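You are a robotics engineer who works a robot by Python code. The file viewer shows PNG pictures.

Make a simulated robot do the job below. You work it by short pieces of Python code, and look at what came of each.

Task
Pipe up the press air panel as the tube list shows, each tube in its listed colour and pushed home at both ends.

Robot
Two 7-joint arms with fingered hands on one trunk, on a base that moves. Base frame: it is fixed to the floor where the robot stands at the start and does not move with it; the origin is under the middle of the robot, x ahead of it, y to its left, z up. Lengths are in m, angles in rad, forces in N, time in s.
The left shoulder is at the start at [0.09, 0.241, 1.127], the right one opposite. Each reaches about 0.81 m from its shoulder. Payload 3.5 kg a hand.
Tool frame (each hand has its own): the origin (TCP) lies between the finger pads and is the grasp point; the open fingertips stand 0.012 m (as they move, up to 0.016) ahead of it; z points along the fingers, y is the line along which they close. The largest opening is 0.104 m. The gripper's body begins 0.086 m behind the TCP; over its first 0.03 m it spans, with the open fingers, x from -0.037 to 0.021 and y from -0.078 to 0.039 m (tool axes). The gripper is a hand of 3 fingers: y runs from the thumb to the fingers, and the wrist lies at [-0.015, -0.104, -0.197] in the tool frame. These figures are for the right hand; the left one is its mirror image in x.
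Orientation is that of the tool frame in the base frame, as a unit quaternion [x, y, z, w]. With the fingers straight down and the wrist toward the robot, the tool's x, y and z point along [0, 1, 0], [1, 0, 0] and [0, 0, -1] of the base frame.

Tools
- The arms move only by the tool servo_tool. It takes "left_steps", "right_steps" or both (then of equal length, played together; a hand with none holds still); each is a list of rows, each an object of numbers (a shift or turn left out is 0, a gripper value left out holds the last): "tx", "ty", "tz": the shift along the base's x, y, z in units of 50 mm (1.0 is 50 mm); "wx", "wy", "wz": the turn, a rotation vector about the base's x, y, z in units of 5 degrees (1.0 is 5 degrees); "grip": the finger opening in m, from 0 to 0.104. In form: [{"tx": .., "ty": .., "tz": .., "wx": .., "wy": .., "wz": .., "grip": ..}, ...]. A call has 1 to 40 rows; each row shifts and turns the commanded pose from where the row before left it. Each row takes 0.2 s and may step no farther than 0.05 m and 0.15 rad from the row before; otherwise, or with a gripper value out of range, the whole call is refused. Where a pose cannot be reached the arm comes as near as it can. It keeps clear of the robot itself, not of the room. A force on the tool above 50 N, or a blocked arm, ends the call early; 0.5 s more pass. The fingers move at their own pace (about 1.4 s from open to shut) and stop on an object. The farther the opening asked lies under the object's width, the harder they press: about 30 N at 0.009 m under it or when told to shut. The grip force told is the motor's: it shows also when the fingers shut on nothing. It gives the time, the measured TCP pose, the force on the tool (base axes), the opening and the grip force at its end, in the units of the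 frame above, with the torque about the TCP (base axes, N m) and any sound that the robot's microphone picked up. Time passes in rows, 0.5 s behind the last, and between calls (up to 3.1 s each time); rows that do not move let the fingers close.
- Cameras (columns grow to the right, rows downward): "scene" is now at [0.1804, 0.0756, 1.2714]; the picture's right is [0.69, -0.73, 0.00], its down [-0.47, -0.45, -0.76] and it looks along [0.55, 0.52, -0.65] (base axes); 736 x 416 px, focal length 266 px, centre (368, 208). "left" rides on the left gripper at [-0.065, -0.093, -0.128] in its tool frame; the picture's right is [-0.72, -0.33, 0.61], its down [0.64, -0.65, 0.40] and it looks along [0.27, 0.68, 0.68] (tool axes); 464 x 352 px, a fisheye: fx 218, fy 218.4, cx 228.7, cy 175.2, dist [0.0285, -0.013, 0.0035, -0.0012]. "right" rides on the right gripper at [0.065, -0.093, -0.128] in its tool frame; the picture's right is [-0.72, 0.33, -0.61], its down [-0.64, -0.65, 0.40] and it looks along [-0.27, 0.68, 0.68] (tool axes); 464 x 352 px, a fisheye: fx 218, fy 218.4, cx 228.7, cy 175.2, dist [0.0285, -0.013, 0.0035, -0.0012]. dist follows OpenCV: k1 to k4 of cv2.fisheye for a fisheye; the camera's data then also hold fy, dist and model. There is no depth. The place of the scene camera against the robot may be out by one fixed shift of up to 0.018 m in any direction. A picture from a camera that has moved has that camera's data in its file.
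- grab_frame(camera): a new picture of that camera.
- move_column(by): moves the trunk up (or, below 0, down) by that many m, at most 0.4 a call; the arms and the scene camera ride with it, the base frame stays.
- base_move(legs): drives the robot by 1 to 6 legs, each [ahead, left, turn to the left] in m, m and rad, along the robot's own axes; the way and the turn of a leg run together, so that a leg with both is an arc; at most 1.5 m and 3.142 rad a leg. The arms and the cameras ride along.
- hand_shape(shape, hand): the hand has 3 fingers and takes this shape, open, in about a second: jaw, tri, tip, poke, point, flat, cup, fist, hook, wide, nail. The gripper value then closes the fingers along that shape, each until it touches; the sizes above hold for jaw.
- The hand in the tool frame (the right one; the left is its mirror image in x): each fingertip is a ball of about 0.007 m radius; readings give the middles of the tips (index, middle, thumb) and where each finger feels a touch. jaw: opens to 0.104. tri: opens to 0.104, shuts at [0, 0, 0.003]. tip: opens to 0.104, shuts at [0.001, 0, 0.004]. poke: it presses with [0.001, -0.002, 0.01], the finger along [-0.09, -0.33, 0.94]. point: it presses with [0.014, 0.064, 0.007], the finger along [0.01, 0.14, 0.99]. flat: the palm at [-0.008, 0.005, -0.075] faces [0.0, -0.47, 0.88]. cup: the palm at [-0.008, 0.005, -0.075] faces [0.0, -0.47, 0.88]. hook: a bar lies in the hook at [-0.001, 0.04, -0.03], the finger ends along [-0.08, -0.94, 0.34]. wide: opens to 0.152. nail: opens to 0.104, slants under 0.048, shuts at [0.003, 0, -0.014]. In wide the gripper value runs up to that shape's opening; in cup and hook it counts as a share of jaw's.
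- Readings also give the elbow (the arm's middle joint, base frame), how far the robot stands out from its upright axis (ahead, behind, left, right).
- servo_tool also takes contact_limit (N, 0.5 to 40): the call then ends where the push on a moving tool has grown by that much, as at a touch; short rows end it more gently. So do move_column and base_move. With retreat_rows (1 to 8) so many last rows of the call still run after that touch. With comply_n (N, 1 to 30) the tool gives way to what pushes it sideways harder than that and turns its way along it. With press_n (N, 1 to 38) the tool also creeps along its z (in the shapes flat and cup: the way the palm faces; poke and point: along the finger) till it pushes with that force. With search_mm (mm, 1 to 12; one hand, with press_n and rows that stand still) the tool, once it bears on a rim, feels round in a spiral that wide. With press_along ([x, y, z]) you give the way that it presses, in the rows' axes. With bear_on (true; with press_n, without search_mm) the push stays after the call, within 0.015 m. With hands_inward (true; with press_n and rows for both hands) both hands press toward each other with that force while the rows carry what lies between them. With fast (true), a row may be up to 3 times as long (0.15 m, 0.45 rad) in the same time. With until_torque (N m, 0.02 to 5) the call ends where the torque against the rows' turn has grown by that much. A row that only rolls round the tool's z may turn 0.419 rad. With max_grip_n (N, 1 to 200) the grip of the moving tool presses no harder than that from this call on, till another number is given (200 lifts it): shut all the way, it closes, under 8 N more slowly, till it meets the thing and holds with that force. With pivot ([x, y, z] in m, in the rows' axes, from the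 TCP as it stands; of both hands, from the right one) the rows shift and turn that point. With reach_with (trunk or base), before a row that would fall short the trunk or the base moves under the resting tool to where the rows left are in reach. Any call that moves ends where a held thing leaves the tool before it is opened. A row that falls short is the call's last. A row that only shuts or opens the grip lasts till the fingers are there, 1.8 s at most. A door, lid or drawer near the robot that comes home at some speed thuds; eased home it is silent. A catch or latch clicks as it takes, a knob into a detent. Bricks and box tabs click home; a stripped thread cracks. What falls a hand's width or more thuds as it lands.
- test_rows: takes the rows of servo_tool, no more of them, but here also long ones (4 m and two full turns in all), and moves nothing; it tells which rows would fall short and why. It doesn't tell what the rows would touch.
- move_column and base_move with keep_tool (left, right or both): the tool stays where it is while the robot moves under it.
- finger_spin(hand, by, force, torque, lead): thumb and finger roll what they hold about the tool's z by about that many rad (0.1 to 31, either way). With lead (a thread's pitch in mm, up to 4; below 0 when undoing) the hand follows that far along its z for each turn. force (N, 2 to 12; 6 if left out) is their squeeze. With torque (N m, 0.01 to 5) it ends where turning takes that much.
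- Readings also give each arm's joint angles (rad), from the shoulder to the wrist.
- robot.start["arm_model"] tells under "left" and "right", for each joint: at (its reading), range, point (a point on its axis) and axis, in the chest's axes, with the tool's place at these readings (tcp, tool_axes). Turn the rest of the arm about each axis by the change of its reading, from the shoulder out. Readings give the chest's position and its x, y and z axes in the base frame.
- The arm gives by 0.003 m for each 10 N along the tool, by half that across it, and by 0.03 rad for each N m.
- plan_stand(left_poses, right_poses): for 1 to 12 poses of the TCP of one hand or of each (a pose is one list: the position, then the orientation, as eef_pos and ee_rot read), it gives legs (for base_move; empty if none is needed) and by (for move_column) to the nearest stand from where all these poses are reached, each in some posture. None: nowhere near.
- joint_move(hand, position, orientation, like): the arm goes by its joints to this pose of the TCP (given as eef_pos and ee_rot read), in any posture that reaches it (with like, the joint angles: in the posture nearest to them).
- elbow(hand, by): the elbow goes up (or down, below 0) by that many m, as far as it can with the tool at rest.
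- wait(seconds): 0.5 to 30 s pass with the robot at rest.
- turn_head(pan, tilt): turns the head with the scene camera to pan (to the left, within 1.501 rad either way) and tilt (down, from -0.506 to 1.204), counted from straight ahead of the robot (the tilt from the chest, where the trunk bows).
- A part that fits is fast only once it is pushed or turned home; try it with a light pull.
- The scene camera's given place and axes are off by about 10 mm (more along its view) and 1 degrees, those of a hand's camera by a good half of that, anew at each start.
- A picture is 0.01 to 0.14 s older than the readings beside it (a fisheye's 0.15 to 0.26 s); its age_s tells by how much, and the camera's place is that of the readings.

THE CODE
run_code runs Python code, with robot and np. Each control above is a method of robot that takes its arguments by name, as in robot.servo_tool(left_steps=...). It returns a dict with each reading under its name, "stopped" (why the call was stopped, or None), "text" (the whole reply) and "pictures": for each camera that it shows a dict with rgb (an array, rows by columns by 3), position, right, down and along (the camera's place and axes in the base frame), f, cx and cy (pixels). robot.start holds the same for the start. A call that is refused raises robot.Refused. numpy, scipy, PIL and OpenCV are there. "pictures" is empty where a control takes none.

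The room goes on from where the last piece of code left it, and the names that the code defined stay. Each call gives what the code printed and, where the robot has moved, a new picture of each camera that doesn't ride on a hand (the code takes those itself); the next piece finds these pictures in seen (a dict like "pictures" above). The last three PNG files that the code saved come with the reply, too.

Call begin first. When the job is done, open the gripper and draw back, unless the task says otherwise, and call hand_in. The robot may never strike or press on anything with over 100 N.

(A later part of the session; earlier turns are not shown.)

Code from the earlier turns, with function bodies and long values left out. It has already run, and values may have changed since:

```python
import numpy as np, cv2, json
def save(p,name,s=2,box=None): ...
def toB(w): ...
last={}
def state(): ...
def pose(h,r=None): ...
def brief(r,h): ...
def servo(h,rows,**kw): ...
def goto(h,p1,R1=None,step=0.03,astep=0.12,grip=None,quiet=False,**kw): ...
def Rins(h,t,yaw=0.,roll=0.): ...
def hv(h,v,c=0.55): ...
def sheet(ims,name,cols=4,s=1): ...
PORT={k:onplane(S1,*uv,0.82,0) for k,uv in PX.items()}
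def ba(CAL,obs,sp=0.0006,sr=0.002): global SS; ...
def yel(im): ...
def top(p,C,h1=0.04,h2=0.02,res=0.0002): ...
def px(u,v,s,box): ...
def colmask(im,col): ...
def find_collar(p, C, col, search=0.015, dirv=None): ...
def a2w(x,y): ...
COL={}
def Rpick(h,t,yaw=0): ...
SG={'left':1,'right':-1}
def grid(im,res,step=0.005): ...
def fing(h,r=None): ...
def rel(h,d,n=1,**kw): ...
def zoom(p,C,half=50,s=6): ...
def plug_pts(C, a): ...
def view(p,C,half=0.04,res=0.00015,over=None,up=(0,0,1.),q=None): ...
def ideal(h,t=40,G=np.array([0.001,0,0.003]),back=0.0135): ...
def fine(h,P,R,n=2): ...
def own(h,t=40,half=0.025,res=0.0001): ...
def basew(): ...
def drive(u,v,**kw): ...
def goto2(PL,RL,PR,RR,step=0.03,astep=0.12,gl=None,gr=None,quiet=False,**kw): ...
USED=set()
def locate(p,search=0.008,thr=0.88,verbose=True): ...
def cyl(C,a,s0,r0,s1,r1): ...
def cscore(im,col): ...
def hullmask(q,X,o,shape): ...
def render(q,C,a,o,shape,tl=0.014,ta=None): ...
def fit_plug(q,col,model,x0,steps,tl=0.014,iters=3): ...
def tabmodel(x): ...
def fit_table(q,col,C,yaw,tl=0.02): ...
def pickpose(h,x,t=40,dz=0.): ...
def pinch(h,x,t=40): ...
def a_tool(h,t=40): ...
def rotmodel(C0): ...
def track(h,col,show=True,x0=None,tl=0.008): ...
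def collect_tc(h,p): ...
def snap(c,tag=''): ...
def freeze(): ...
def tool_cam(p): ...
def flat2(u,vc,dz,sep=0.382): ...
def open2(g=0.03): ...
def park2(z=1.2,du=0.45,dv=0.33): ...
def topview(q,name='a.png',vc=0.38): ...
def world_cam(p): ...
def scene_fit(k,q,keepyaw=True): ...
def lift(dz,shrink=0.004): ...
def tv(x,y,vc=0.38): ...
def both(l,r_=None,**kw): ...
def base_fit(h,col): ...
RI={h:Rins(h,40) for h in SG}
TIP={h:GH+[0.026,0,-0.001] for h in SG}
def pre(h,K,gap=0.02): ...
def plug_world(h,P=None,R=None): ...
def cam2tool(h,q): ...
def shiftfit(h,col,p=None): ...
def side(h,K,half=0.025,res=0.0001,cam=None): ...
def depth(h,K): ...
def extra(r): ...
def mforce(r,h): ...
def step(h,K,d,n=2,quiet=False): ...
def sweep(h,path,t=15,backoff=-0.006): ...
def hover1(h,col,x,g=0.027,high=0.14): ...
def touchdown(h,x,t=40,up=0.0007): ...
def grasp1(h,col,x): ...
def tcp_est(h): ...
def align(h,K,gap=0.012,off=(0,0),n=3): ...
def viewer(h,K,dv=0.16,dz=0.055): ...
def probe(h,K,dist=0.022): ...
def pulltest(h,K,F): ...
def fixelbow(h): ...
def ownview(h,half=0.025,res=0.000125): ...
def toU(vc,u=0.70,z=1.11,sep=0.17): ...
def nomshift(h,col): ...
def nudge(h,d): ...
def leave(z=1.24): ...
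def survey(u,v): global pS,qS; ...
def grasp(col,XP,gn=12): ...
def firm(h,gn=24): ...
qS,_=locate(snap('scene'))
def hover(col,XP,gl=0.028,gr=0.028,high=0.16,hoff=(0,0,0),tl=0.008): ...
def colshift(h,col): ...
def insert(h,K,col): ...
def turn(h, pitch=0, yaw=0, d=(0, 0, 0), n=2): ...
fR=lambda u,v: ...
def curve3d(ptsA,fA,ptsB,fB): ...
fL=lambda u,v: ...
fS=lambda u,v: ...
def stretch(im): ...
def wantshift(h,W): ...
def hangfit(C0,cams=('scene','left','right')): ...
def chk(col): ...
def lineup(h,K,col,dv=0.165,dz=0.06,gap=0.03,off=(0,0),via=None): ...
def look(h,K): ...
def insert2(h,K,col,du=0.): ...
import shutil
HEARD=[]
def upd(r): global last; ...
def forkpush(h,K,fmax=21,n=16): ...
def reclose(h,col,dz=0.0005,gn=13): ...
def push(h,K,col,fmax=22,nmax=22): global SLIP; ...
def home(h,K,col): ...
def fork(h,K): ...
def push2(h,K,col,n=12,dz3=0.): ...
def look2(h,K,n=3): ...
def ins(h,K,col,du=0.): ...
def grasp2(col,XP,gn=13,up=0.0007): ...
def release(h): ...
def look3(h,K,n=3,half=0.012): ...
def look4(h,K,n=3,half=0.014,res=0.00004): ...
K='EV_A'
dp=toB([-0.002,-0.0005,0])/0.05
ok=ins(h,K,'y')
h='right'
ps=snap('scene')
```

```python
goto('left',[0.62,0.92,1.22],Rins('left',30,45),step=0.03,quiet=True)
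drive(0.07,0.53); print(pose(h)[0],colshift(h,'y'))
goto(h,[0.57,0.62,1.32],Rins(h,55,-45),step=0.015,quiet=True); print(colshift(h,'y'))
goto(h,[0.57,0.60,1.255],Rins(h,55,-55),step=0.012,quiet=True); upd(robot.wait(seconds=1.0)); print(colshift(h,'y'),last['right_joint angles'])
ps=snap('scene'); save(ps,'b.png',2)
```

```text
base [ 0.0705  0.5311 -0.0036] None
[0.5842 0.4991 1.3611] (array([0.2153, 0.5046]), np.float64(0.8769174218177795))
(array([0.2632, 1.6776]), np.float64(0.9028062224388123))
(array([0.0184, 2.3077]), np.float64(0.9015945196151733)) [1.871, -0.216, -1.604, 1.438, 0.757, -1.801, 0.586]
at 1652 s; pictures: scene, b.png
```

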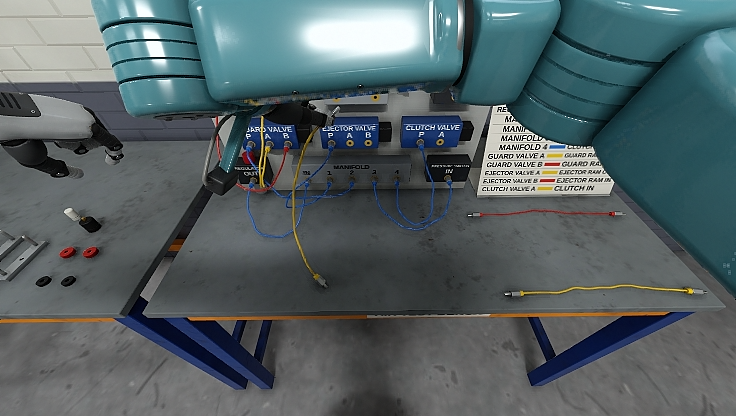

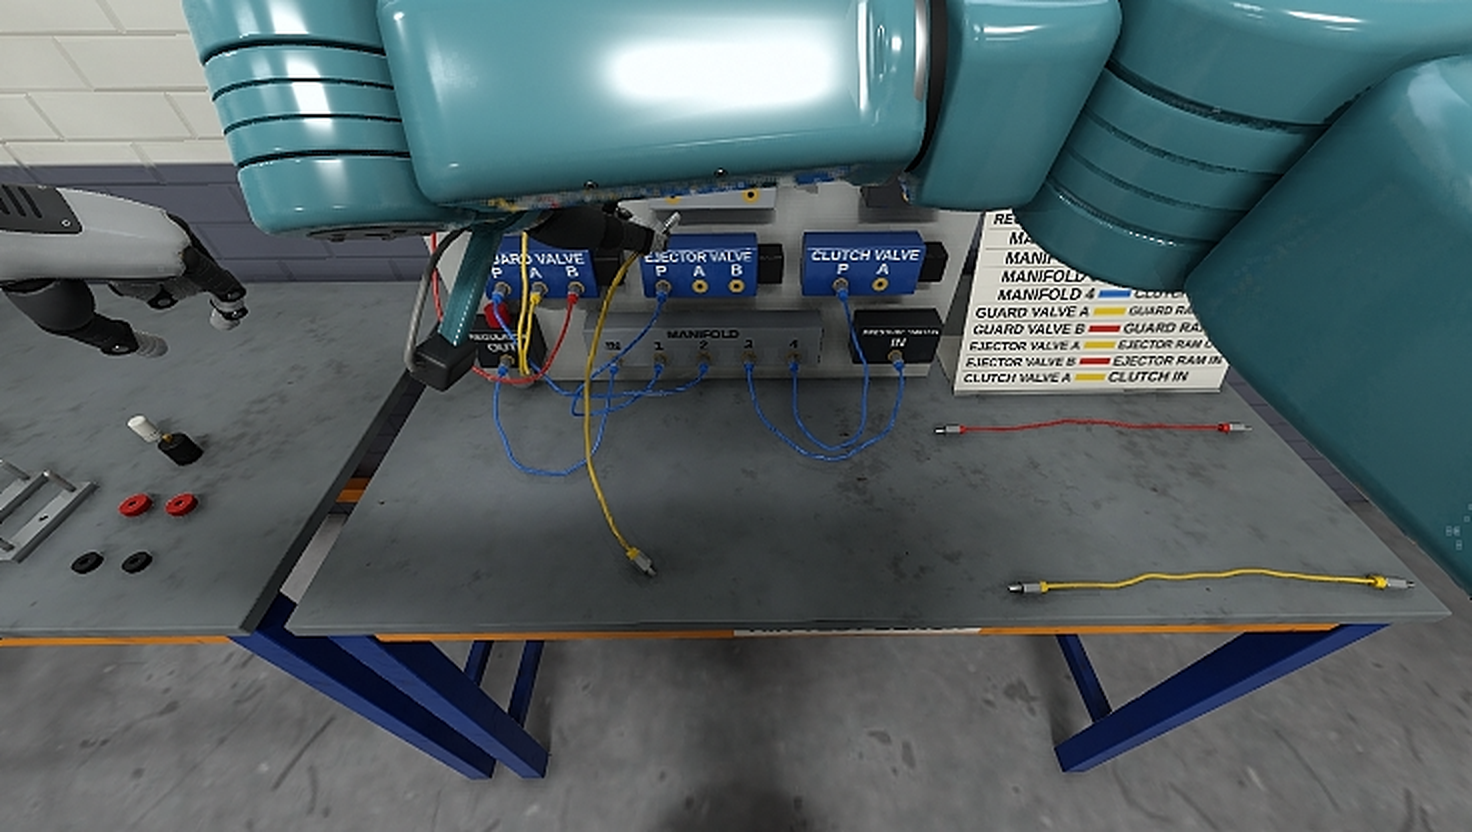

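```python
for P,t,yw in(([0.58,0.46,1.20],55,-70),([0.59,0.32,1.08],48,-85),([0.59,0.22,0.97],42,-90),([0.59,0.15,0.90],40,-90)):
    r=goto(h,P,Rins(h,t,yw),step=0.025,quiet=True); s,sc=colshift(h,'y'); print(pose(h)[0],s.round(1),round(sc,2),r[h+'_grip_force'],r['stopped'])
    if r['stopped']: break
ps=snap('scene'); save(ps,'b.png',2)
sheet([ownview(h,0.03,0.0001)],'a.png',1,1.0)
```

```text
[0.5788 0.4601 1.1987] [0.6 1.3] 0.88 11.9 None
[0.5899 0.3191 1.0805] [1.1 2.7] 0.82 11.9 None
[0.5912 0.2204 0.9697] [-0.7  2.7] 0.93 12.1 None
[0.5894 0.151  0.9008] [-0.2  2.6] 0.92 11.9 None
at 1659 s; pictures: scene, b.png, a.png
```

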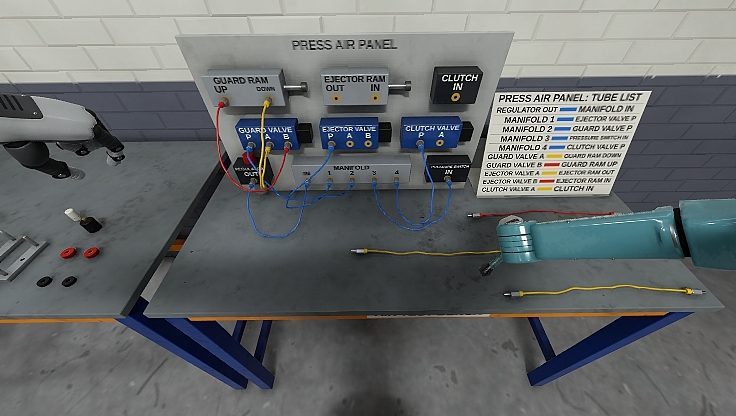

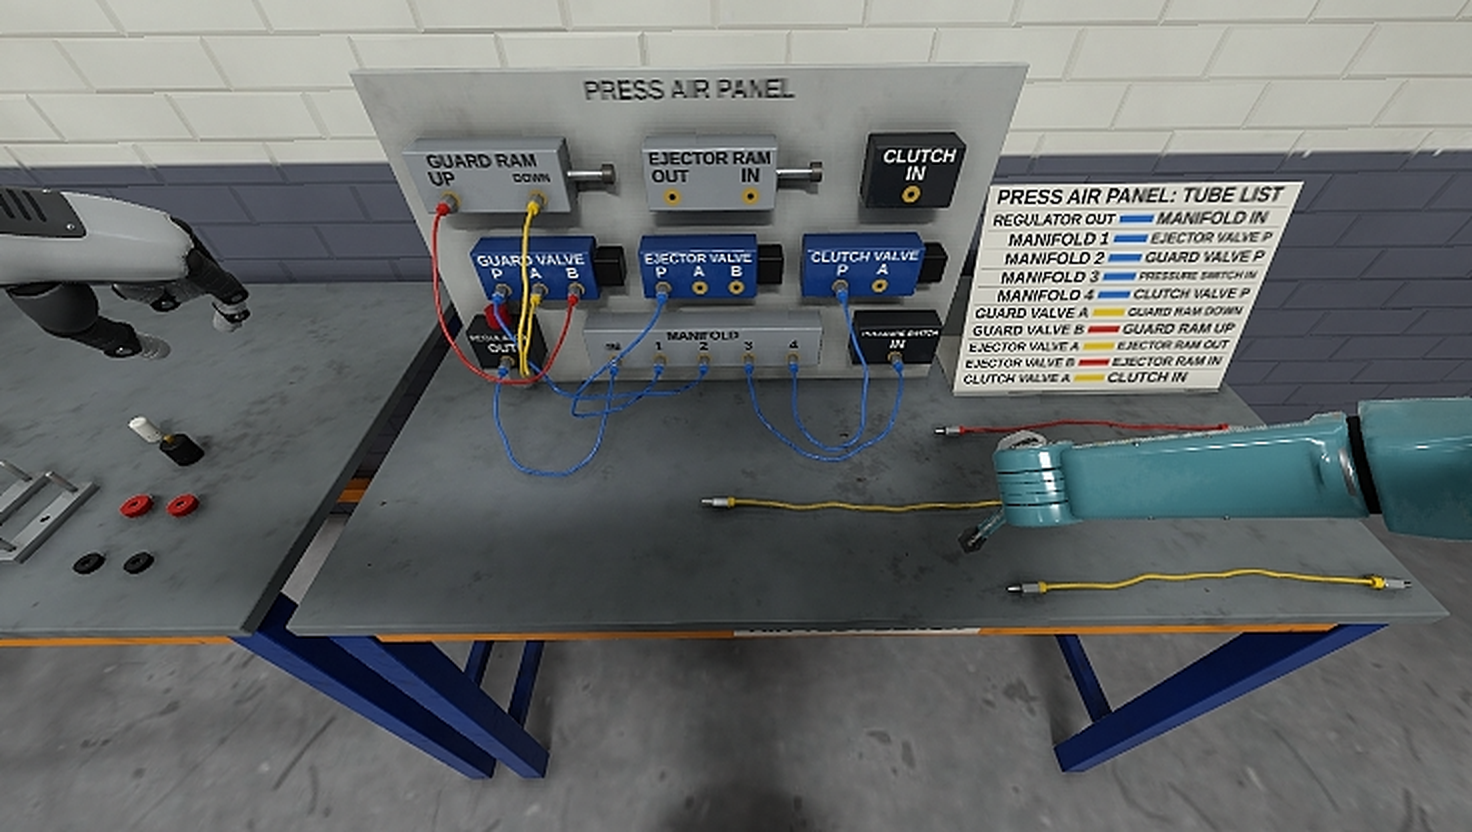

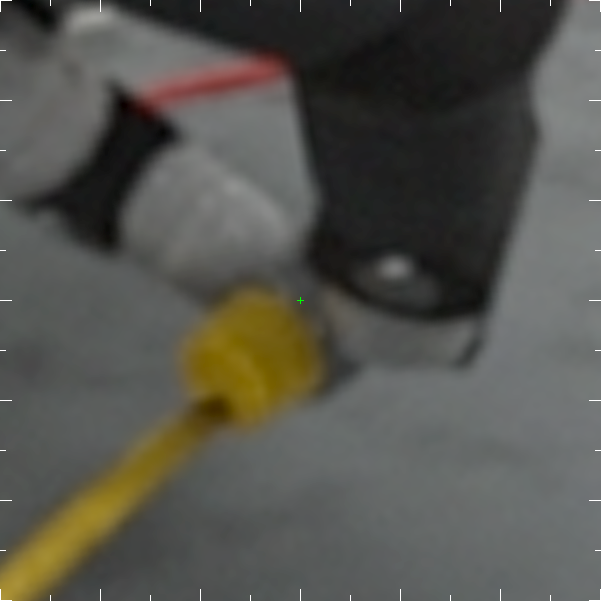

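```python
r=goto(h,[0.59,0.146,0.8745],Rins(h,40,-90),step=0.005,contact_limit=2.5)
servo(h,[{'grip':0.026},{},{}],max_grip_n=13)
rel(h,[0,0,0.06],4); goto(h,[0.56,0.17,1.10],Rins(h,35,-65),quiet=True); park2(z=1.2,du=0.44)
survey(0.09,0.35)
```

```text
right t 1660.4 pos [0.5906 0.1478 0.887 ] F [-1.6 -0.3  0.3] w 0.0 gf 0.3 stop stopped in row 5 (right hand): the held thing left the tool; the commanded pose is now the measured one
  !! err 0.0126 0.3
right t 1663.1 pos [0.5896 0.1474 0.948 ] F [ 0.5  0.5 -0.7] w 0.026 gf 0.1 stop None
base [0.0895 0.3555 0.0034] None
locate scene 6 extra mm/mrad [-0.1  0.2  0.6 -0.7  0.7 -0.2] mean off [ 0.  -0.  -0.1] rms 0.03
[1.784, 1.429, -1.524, 2.292, 1.196, -1.091, 0.002] [2.161, 1.426, -1.932, 2.288, 1.203, -1.037, 0.023]
at 1669 s; pictures: scene, a.png
```

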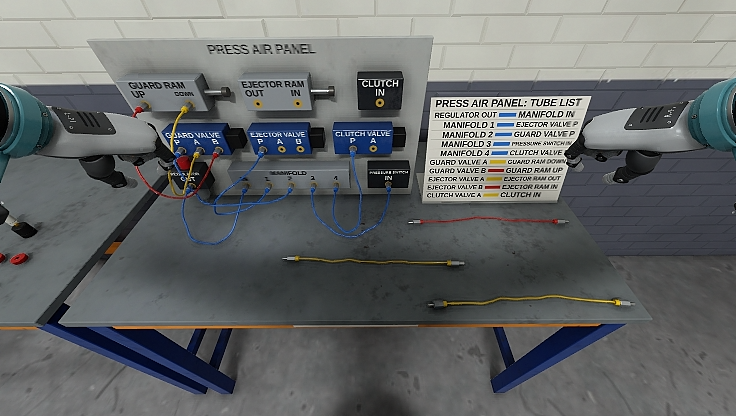

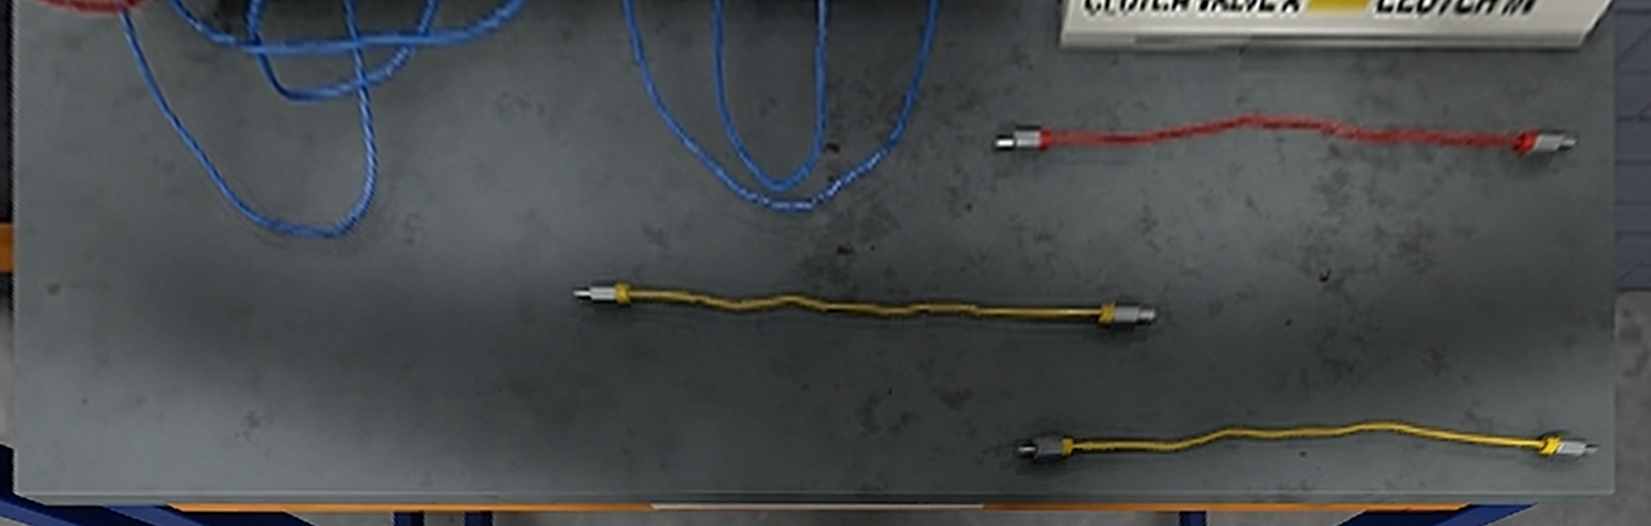

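```python
COL['y2']={'left':tv(622,294),'right':tv(1107,314)}
XP=scene_fit('y2',qS)
ims=hover('y',XP)
sheet(ims,'a.png',2,1.5)
```

```text
y2 left [0.6047 0.542 ] 89.4 0.879
y2 right [0.5886 0.1558] -89.7 0.884
[1.197, 0.325, -1.838, 1.433, 0.356, -1.578, 1.185] [1.358, 0.312, -2.096, 1.522, 0.532, -1.539, 1.388]
left hand-cam shift [-0.4  0.2] tube dyaw -0.7 0.989
right hand-cam shift [1.  0.3] tube dyaw -2.8 0.989
at 1673 s; pictures: scene, a.png
```

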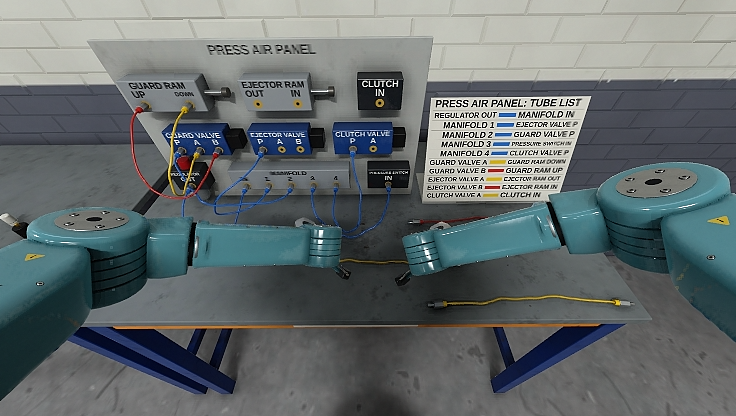

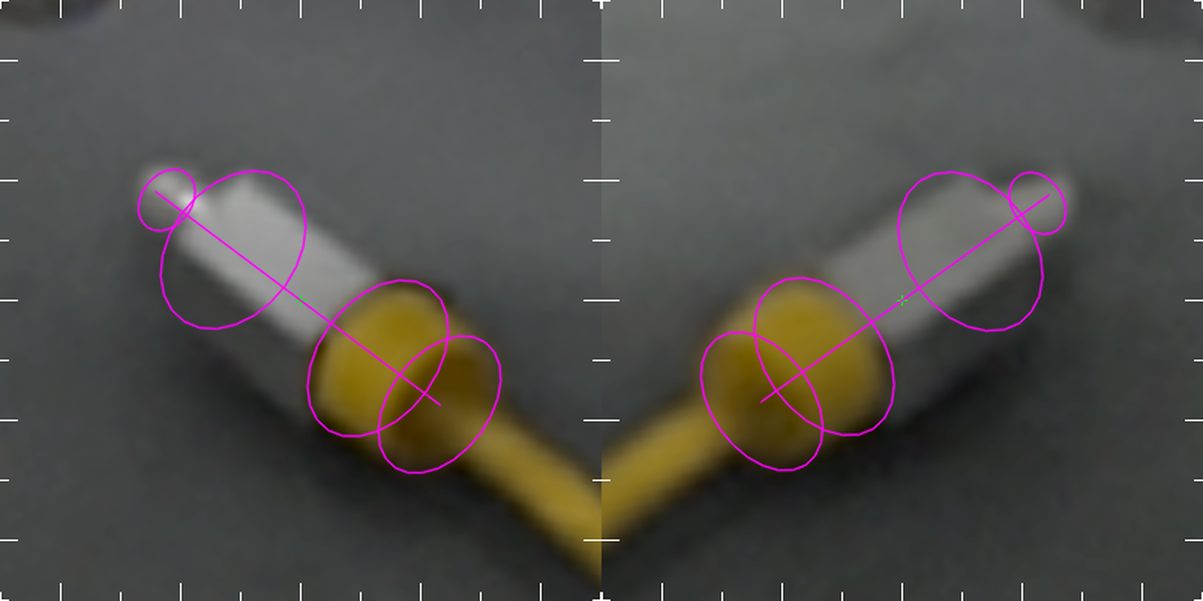

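```python
GN={'left':17,'right':17}
def setg(h,gn): GN[h]=gn; return servo(h,[{'grip':0.0},{}],max_grip_n=gn)
def keep(hs=('left','right')):
    for h in hs:
        g=last[h+'_grip_force']
        if g<9.5 and GN[h]<26: setg(h,27); print('  keep',h,g,'->',last[h+'_grip_force'])
        elif g>22: setg(h,17); print('  keep',h,g,'->',last[h+'_grip_force'])
def grasp3(col,XP,want=-2.0):
    goto2(*pickpose('left',XP['left'],dz=0.012),*pickpose('right',XP['right'],dz=0.012),step=0.01,quiet=True)
    for h in SG:
        touchdown(h,XP[h],up=0.0)
        r=servo(h,[{'grip':0.021},{}],max_grip_n=13); s=colshift(h,col)[0]; F=mforce(r,h)
        if s[1]>want+0.3 and F[2]<2.5:
            r=nudge(h,[0,0,-min(0.001,(s[1]-want)/1000)]); print('  lowered',s.round(1),F.round(1)); s=colshift(h,col)[0]; F=mforce(r,h)
        r=servo(h,[{'grip':0.0},{},{},{},{},{}],max_grip_n=7); print('  open',s.round(1),F.round(1),'soft',colshift(h,col)[0].round(1),end=' '); brief(r,h)
        r=setg(h,16)
    state(); chk(col)
    for h in SG: fing(h)
grasp3('y',XP)
sheet([ownview('left',0.025,0.0001),ownview('right',0.025,0.0001)],'a.png',2,1.0)
```

```text
left touch z 0.8708 True xy err [ 1.1 -0.9]
  lowered [-0.4 -1.3] [ 0.2 -0.4  0.3]
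  open [-0.8 -1.7] [ 0.1 -0.3  2.4] soft [-0.4 -1.4] left t 1680.7 pos [0.6042 0.5526 0.8721] F [-0.1  1.2  3.3] w 0.0115 gf 7.6 stop None
right touch z 0.871 True xy err [ 0.4 -0.9]
  open [-1.8 -2.2] [0.2 0.2 0.6] soft [-0.8 -2.4] right t 1687.3 pos [0.5893 0.1447 0.8712] F [-0.3  0.1  1.2] w 0.0146 gf 5.6 stop None
left col [ 0.4 -0.9] 0.96 w 0.0117 gf 15.5 | right col [-0.8 -2.2] 0.96 w 0.0149 gf 14.8 | 
  tips [[-0.0011, 0.0127, 0.0038], [0.0075, -0.0023, -0.0595], [-0.0009, -0.0119, 0.0036]] touch [[-0.0006, 0.009, 0.0042], None, [-0.0021, -0.0072, 0.003]] w 0.0117 gf 15.5
  tips [[0.0004, 0.0134, 0.0025], [-0.0093, -0.0016, -0.0599], [0.0, -0.0128, 0.0016]] touch [[0.0008, 0.0093, 0.0028], None, [0.0003, -0.0065, 0.004]] w 0.0149 gf 14.8
at 1689 s; pictures: scene, a.png
```

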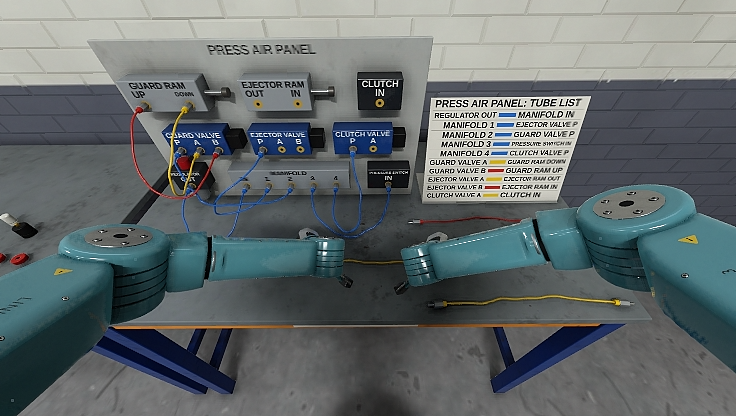

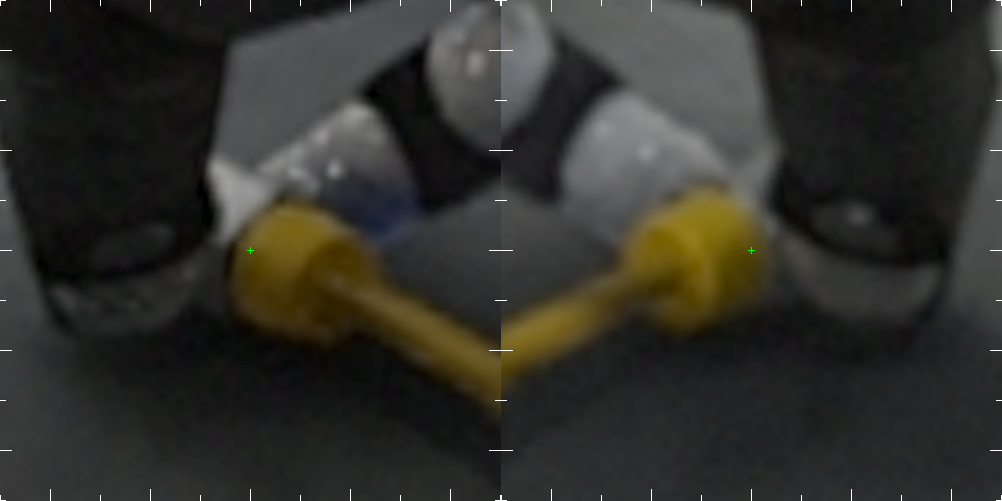

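```python
lift(0.10,0.012); keep(); chk('y')
toU(0.35,z=1.15); keep(); chk('y')
drive(0.19,0.53); keep(); chk('y')
for h in SG: fixelbow(h)
K='EV_A'; h='left'; lineup(h,K,'y',dz=0.065); keep()
shutil.copy('a.png','b.png'); sheet(look2(h,K),'a.png',2,0.8)
```

```text
tips [[-0.0007, 0.0115, 0.0032], [0.0075, -0.0023, -0.0595], [-0.0009, -0.0118, 0.0034]] touch [[-0.001, 0.0085, 0.0038], None, [-0.0006, -0.007, 0.0029]] w 0.0118 gf 16.1
  tips [[0.0004, 0.0134, 0.0025], [-0.0093, -0.0016, -0.0599], [0.0, -0.0128, 0.0016]] touch [[0.0005, 0.0078, 0.0031], None, [0.0011, -0.0075, 0.004]] w 0.0146 gf 14.3
left col [ 0.3 -1.3] 0.96 w 0.0118 gf 16.1 | right col [-0.4 -1.8] 0.94 w 0.0146 gf 14.3 | 
left col [ 0.1 -0.5] 0.98 w 0.012 gf 15.9 | right col [-0.9 -1.6] 0.93 w 0.0155 gf 14.6 | 
base [0.1895 0.5265 0.0014] None
left col [-0.4 -1.1] 0.91 w 0.012 gf 16.1 | right col [-0.7 -2.1] 0.91 w 0.0156 gf 14.5 | 
align errs [[0.4, 1.2, 0.6], [0.3, 1.0, 0.7], [0.4, 0.8, 0.0]] final [0.3 0.7 0. ] 
left col [-0.2 -0.3] 0.96 w 0.0115 gf 16.1 | right col [ 0.1 -0.7] 0.93 w 0.0146 gf 7.4 | 
[1.152, 0.543, -1.215, 1.632, 1.025, -0.78, -0.766] [1.407, 0.81, -1.508, 1.972, 0.637, -0.703, -0.22]
tip-port mm [-11.7  -0.8   0.1]
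  keep right 7.4 -> 12.3
at 1709 s; pictures: scene, b.png, a.png
```

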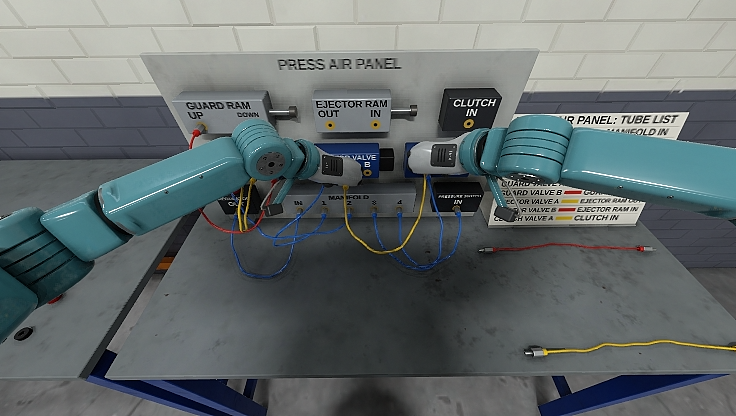

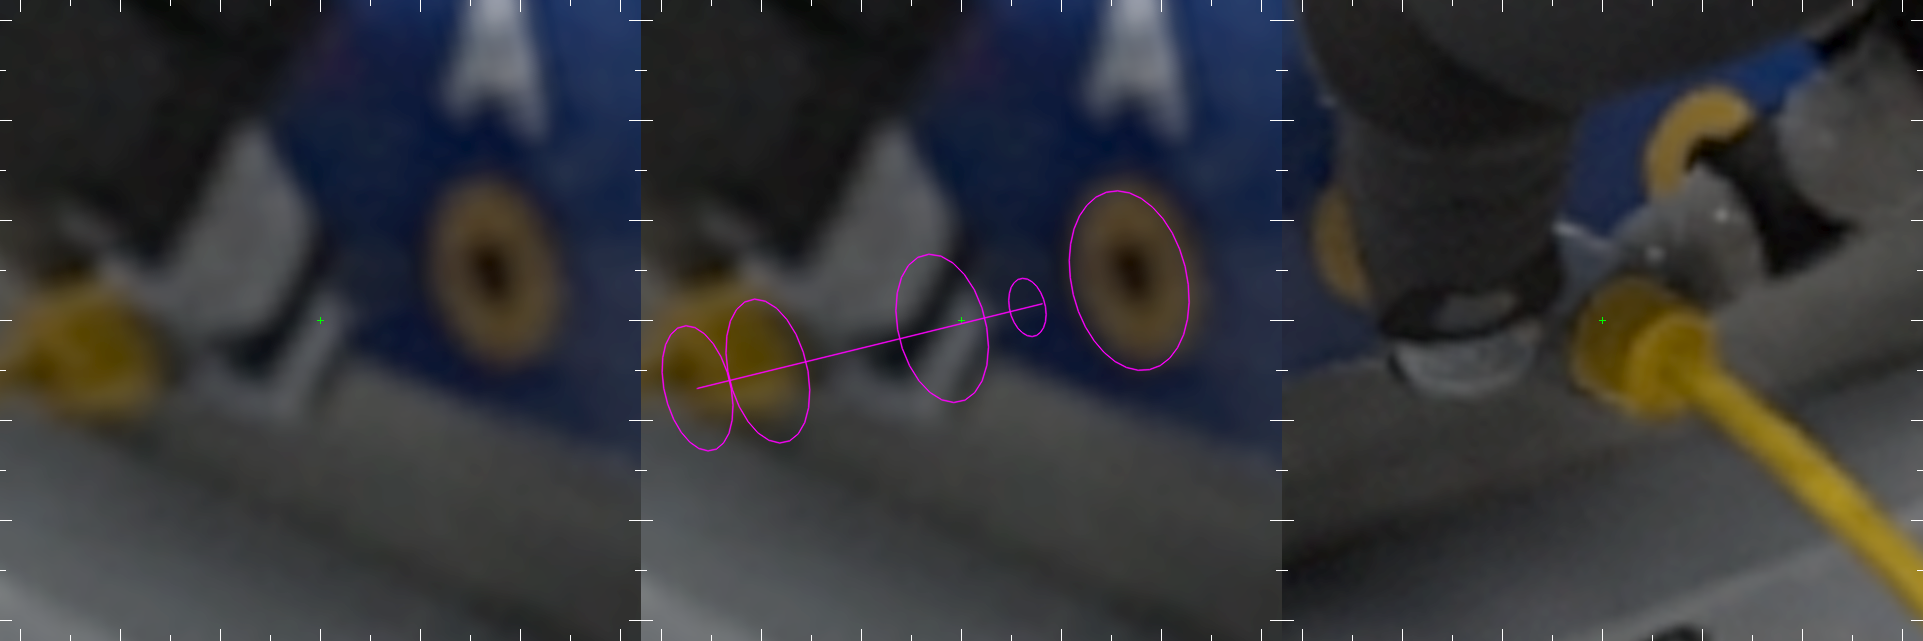

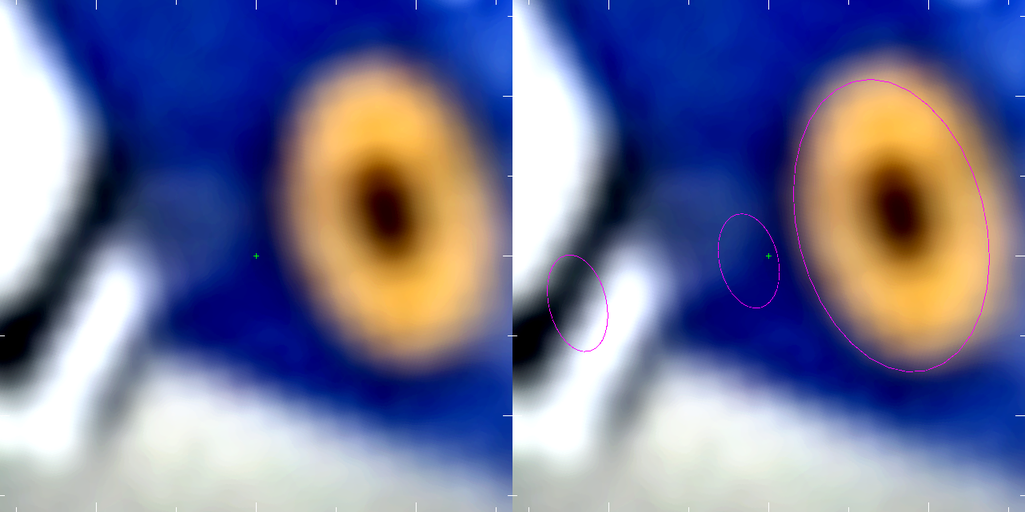

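```python
rel(h,[0.008,-0.0004,-0.0015],3); state(); print((tcp_est(h)+TIP[h]-PORT[K])*1000); chk('y')
sheet(look4(h,K),'a.png',2,1.0)
```

```text
left t 1710.5 pos [0.7769 0.5805 1.0683] F [0.2 0.3 0. ] w 0.0111 gf 16.0 stop None
[-3.1225 -0.3136 -0.9833]
left col [ 0.2 -0.2] 0.96 w 0.0117 gf 15.4 | right col [-0.2 -0.7] 0.94 w 0.0153 gf 12.6 | 
gap 3.1
at 1711 s; pictures: scene, a.png
```

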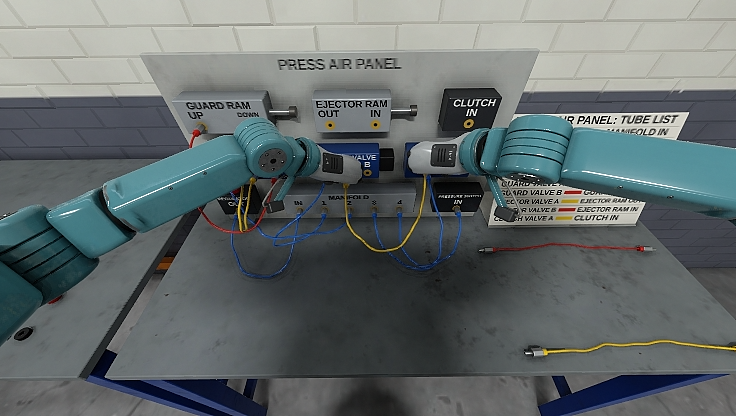

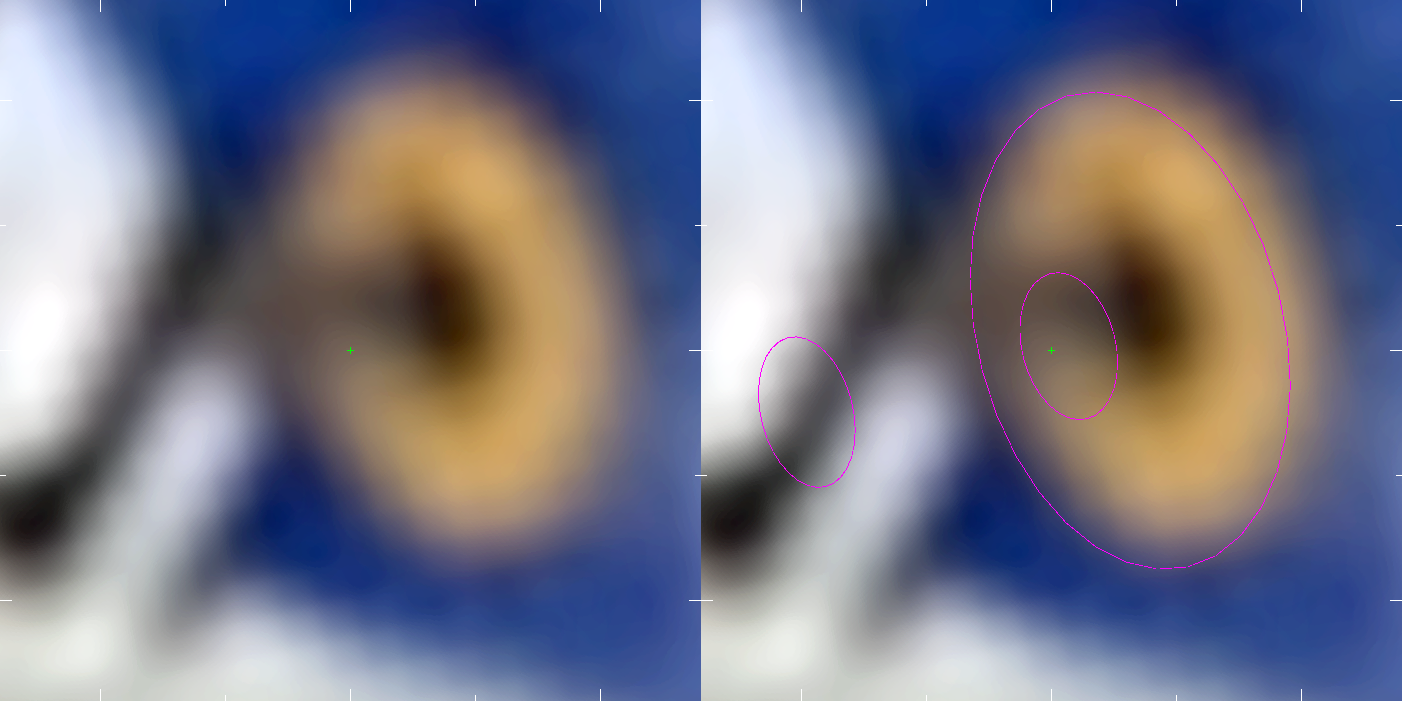

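```python
def push2(h,K,col,n=12,dz3=0.):
    log=[]; snapd=False; passed=False; jam=False; s0,_=colshift(h,col)
    for i in range(n):
        r,F=step(h,K,[0.0015,0,dz3 if i<3 else 0],quiet=True); s,sc=colshift(h,col); d=depth(h,K)
        log.append('%.1f:%s(%.1f,%.1f) z%.1f'%(d*1000,F.round(0).astype(int).tolist(),s[0],s[1],(pose(h)[0][2]+TIP[h][2]-PORT[K][2])*1000))
        if 'snap' in (r.get('heard') or ''): snapd=True
        if d>0.008 and F[0]>-7 and np.linalg.norm(s-s0)<2.5: passed=True
        if not passed and F[0]<-6.5: jam=True; break
        if r['stopped']: print(r['stopped'])
        if r['stopped'] or s[1]>4.0 or abs(s[0])>4.5 or F[0]<-17 or (snapd and F[0]<-9): break
    print(' | '.join(log),snapd); fing(h); ok=False
    if snapd:
        ok=pulltest(h,K,F)
        if ok: release(h); USED.add(K); fixelbow(h)
    elif jam or not passed:
        r,F=step(h,K,[-0.003,0,0]); print('JAM, eased back'); look(h,K); return False
    elif depth(h,K)>0.0115 and F[0]<-4.5:
        servo(h,[{'grip':0.026,'tx':float(toB([-0.002,0,0])[0]/0.05),'ty':float(toB([-0.002,0,0])[1]/0.05)},{},{}]); rel(h,[-0.012,0,0.025],3); print('LET GO half in')
    state(); sheet(side(h,K)[:1]+[side(h,K,cam=h)[0]],'a.png',2,1.3); return ok
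nudge(h,[-0.002,-0.0006,-0.0002])
ok=ins(h,K,'y'); print(ok); chk('y')
```

```text
left t 1714.1 pos [0.7857 0.5787 1.0679] F [-0.2 -0.6 -0.3] w 0.0118 gf 15.9 stop stopped in row 9 (left hand): the force on the tool changed by as much as was asked; the commanded pose now lies on the row's line, as far along as the tool got
probe depth 5.8 lat [-1.7 -0.6] 
collar [ 0.2 -0.1] -> [ 1.3 -0.2] 0.96
   [heard snap at 1721.4]
5.9:[-2, 0, 0](1.2,-0.1) z-0.7 | 9.5:[-5, 0, 0](1.3,-0.1) z-0.5 | 10.2:[-3, 1, 0](1.3,-0.1) z-1.7 | 10.4:[-5, 1, -1](1.2,-0.1) z-1.7 | 11.1:[-6, 1, -1](1.1,0.0) z-0.7 | 11.9:[-8, 2, 0](1.1,0.5) z-1.3 | 12.3:[-10, 2, 0](0.8,0.6) z-1.4 | 12.9:[-11, 2, 0](0.8,0.6) z-1.3 | 14.2:[-13, 2, 1](0.8,0.8) z-1.9 | 17.2:[-9, 2, 0](0.6,0.7) z-1.1 True
  tips [[-0.0008, 0.0112, 0.0034], [0.0075, -0.0023, -0.0595], [-0.0018, -0.0128, 0.0032]] touch [[-0.0012, 0.0069, 0.0043], None, [-0.0012, -0.0075, 0.0041]] w 0.0107 gf 16.1
pull 16.6:-4.6 | 16.2:-1.6 | 15.7:0.1 | 16.0:2.6 holds
view from right dist 0.33 dir [ 0.63  0.72 -0.29]
view from left dist 0.253 dir [ 0.77 -0.36 -0.53]
True
left col [ 10.2 -11.4] 0.55 w 0.0267 gf 0.0 | right col [-0.6 -0.6] 0.94 w 0.0143 gf 12.3 |
at 1730 s; pictures: scene, a.png
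```

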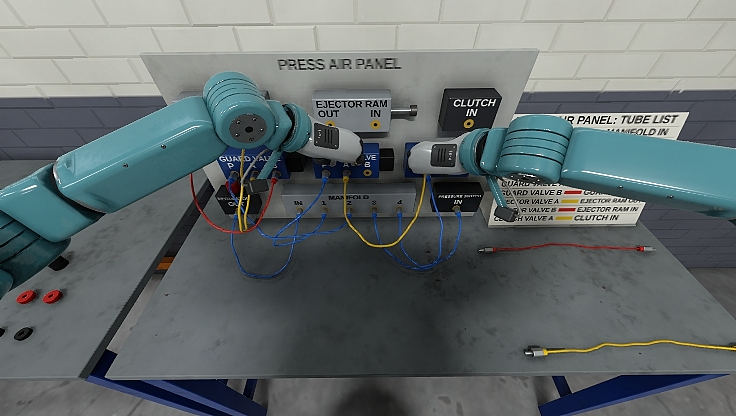

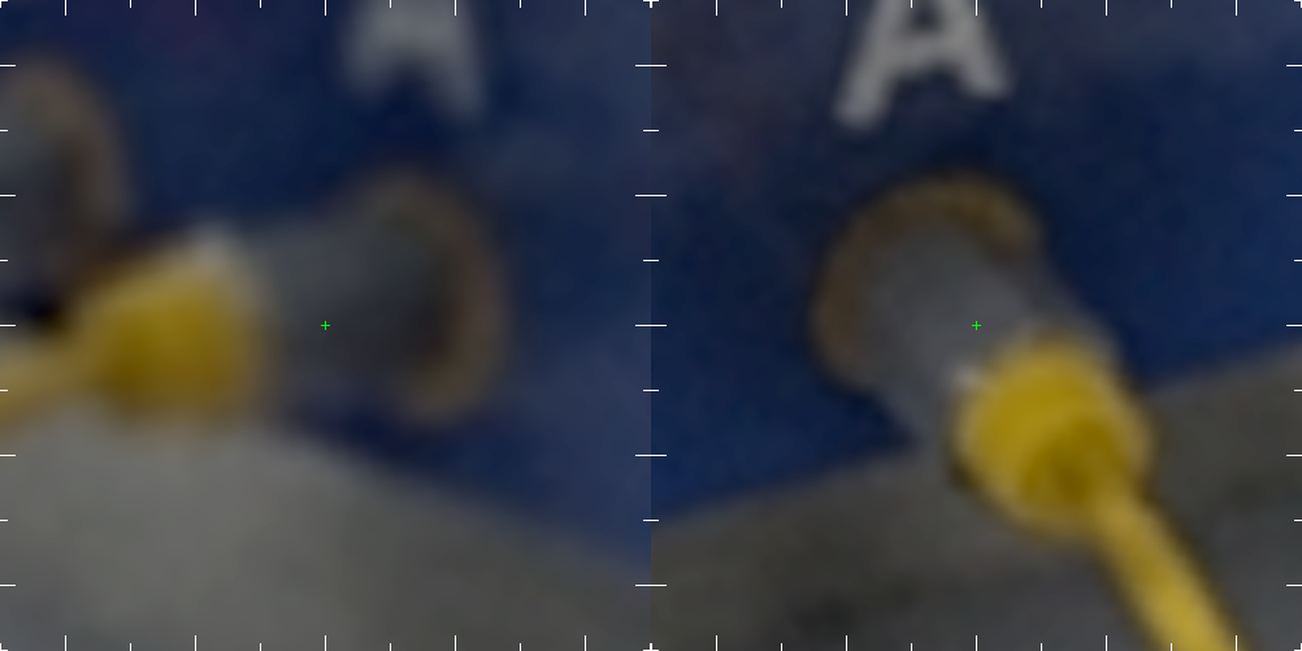

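```python
K='ER_OUT'; h='right'
goto2([0.70,0.68,1.25],Rins('left',48,5),[0.72,0.50,1.17],RI['right'],step=0.025,quiet=True)
lineup(h,K,'y',dz=0.065); shutil.copy('a.png','b.png')
rel(h,[0.007,0,0],3); state(); print((tcp_est(h)+TIP[h]-PORT[K])*1000,colshift(h,'y'),last['right_grip_force'])
sheet(look4(h,K),'a.png',2,1.0)
```

```text
align errs [[0.2, 1.1, 1.1], [-0.8, 0.3, -0.2], [-0.8, 0.2, -0.4]] final [-0.8  0.2 -0.4] 
left col [19.2 -1.7] 0.7 w 0.0266 gf 0.0 | right col [-0.3 -1. ] 0.95 w 0.0146 gf 11.6 | 
[1.264, 1.073, -0.929, 1.934, 1.332, -0.885, -0.922] [1.625, 0.225, -1.491, 1.45, 1.168, -0.808, -0.442]
tip-port mm [-11.6  -0.5   0.9]
right t 1737.1 pos [0.7747 0.6049 1.1873] F [ 0.1 -1.1  0.5] w 0.0146 gf 12.1 stop None
[-5.4832 -0.0054 -0.6171] (array([-0.3042, -1.0254]), np.float64(0.9448953866958618)) 12.2
gap 5.5
at 1738 s; pictures: scene, b.png, a.png
```

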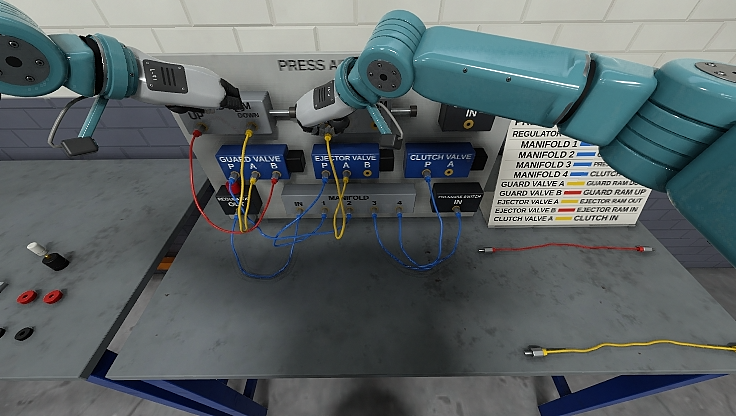

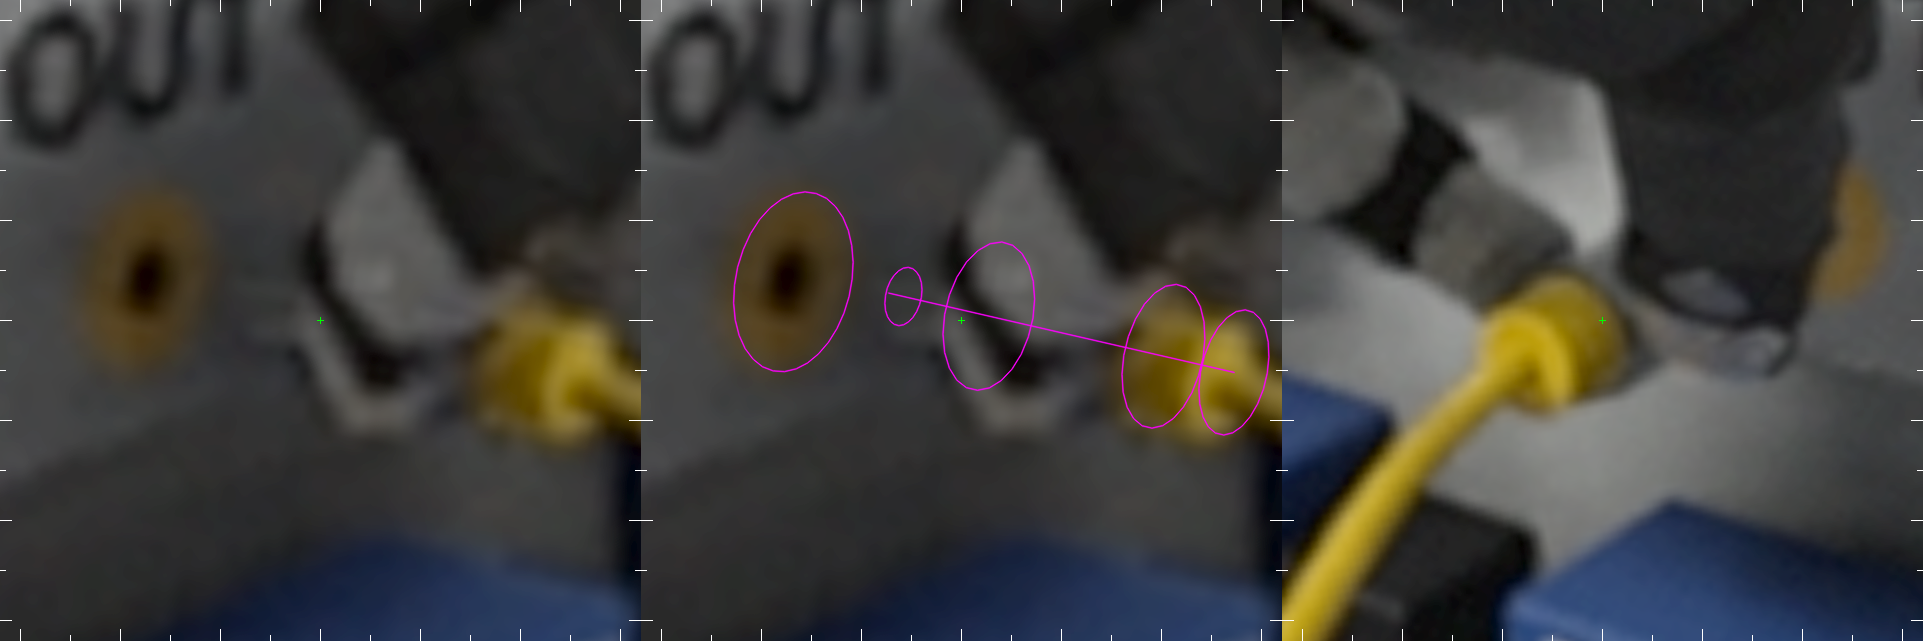

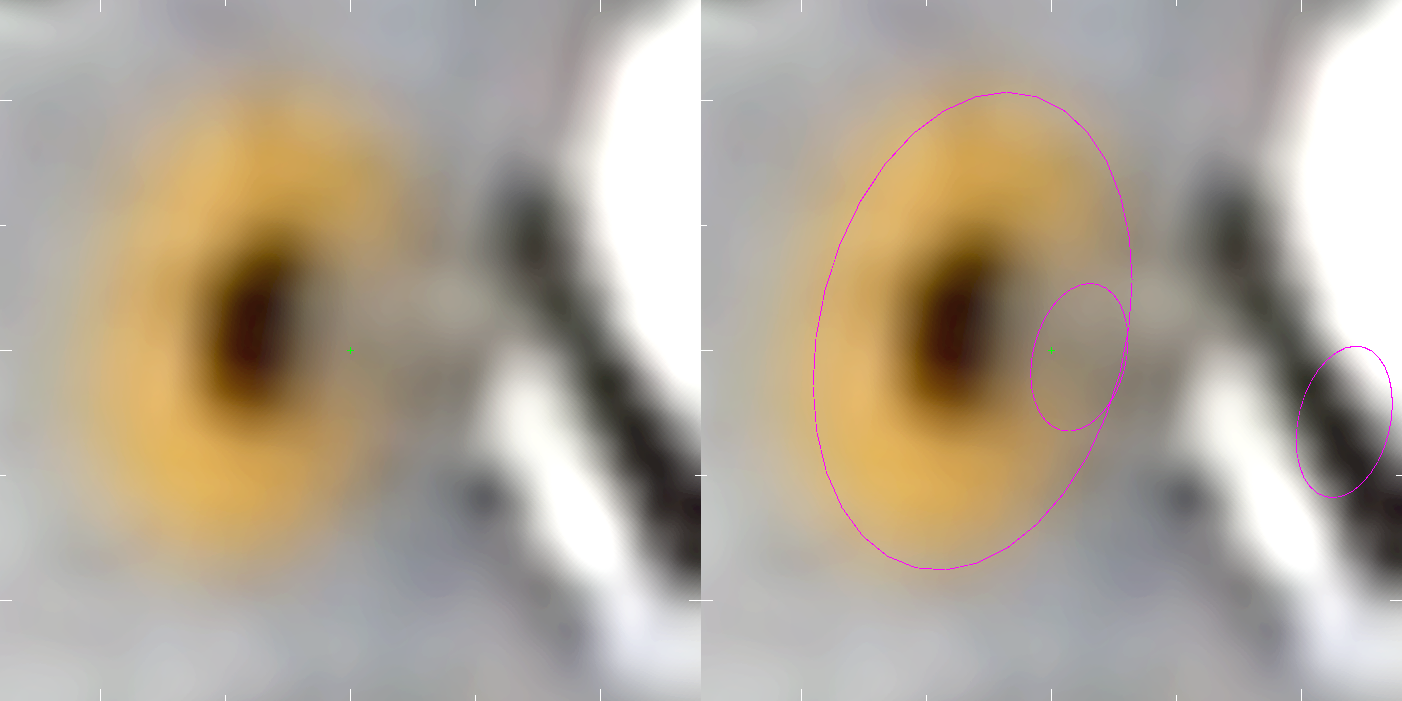

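```python
dp=toB([-0.002,-0.0002,-0.0008])/0.05
servo(h,[{'grip':0.0,'tx':float(dp[0]),'ty':float(dp[1]),'tz':float(dp[2])},{}],max_grip_n=21); GN[h]=21
ok=ins(h,K,'y'); print(ok)
```

```text
right t 1740.8 pos [0.7838 0.6057 1.1881] F [-1.4 -0.8  0.2] w 0.0135 gf 14.8 stop stopped in row 9 (right hand): the force on the tool changed by as much as was asked; the commanded pose now lies on the row's line, as far along as the tool got
probe depth 3.9 lat [ 0.2 -0.2] 
collar [-1.  -0.5] -> [-1.1 -0.1] 0.94
   [heard snap at 1748.8]
4.9:[-2, 0, 0](-1.2,0.0) z-0.7 | 6.5:[-3, -1, 1](-0.9,0.6) z0.9 | 6.8:[-3, 1, 1](-1.5,0.7) z-0.2 | 8.1:[-5, 0, 1](-1.5,0.7) z0.5 | 8.7:[-7, -1, 1](-1.5,1.1) z0.8 | 9.8:[-7, 0, 1](-1.5,0.9) z0.6 | 10.4:[-9, -1, 1](-1.7,1.0) z0.9 | 11.5:[-10, 0, 2](-1.8,1.0) z0.5 | 13.0:[-13, -2, 2](-1.8,1.1) z0.9 | 14.3:[-12, -1, 2](-1.6,1.2) z0.3 True
  tips [[0.0007, 0.0115, 0.0024], [-0.0093, -0.0016, -0.0599], [0.001, -0.0108, 0.0019]] touch [[0.0022, 0.0081, 0.0045], None, [0.0018, -0.0077, 0.004]] w 0.012 gf 20.5
pull 14.9:-5.7 | 14.1:-0.1 | 13.9:3.3 holds
view from left dist 0.331 dir [ 0.63 -0.72 -0.28]
view from right dist 0.255 dir [ 0.76  0.37 -0.53]
True
at 1758 s; pictures: scene, a.png
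```

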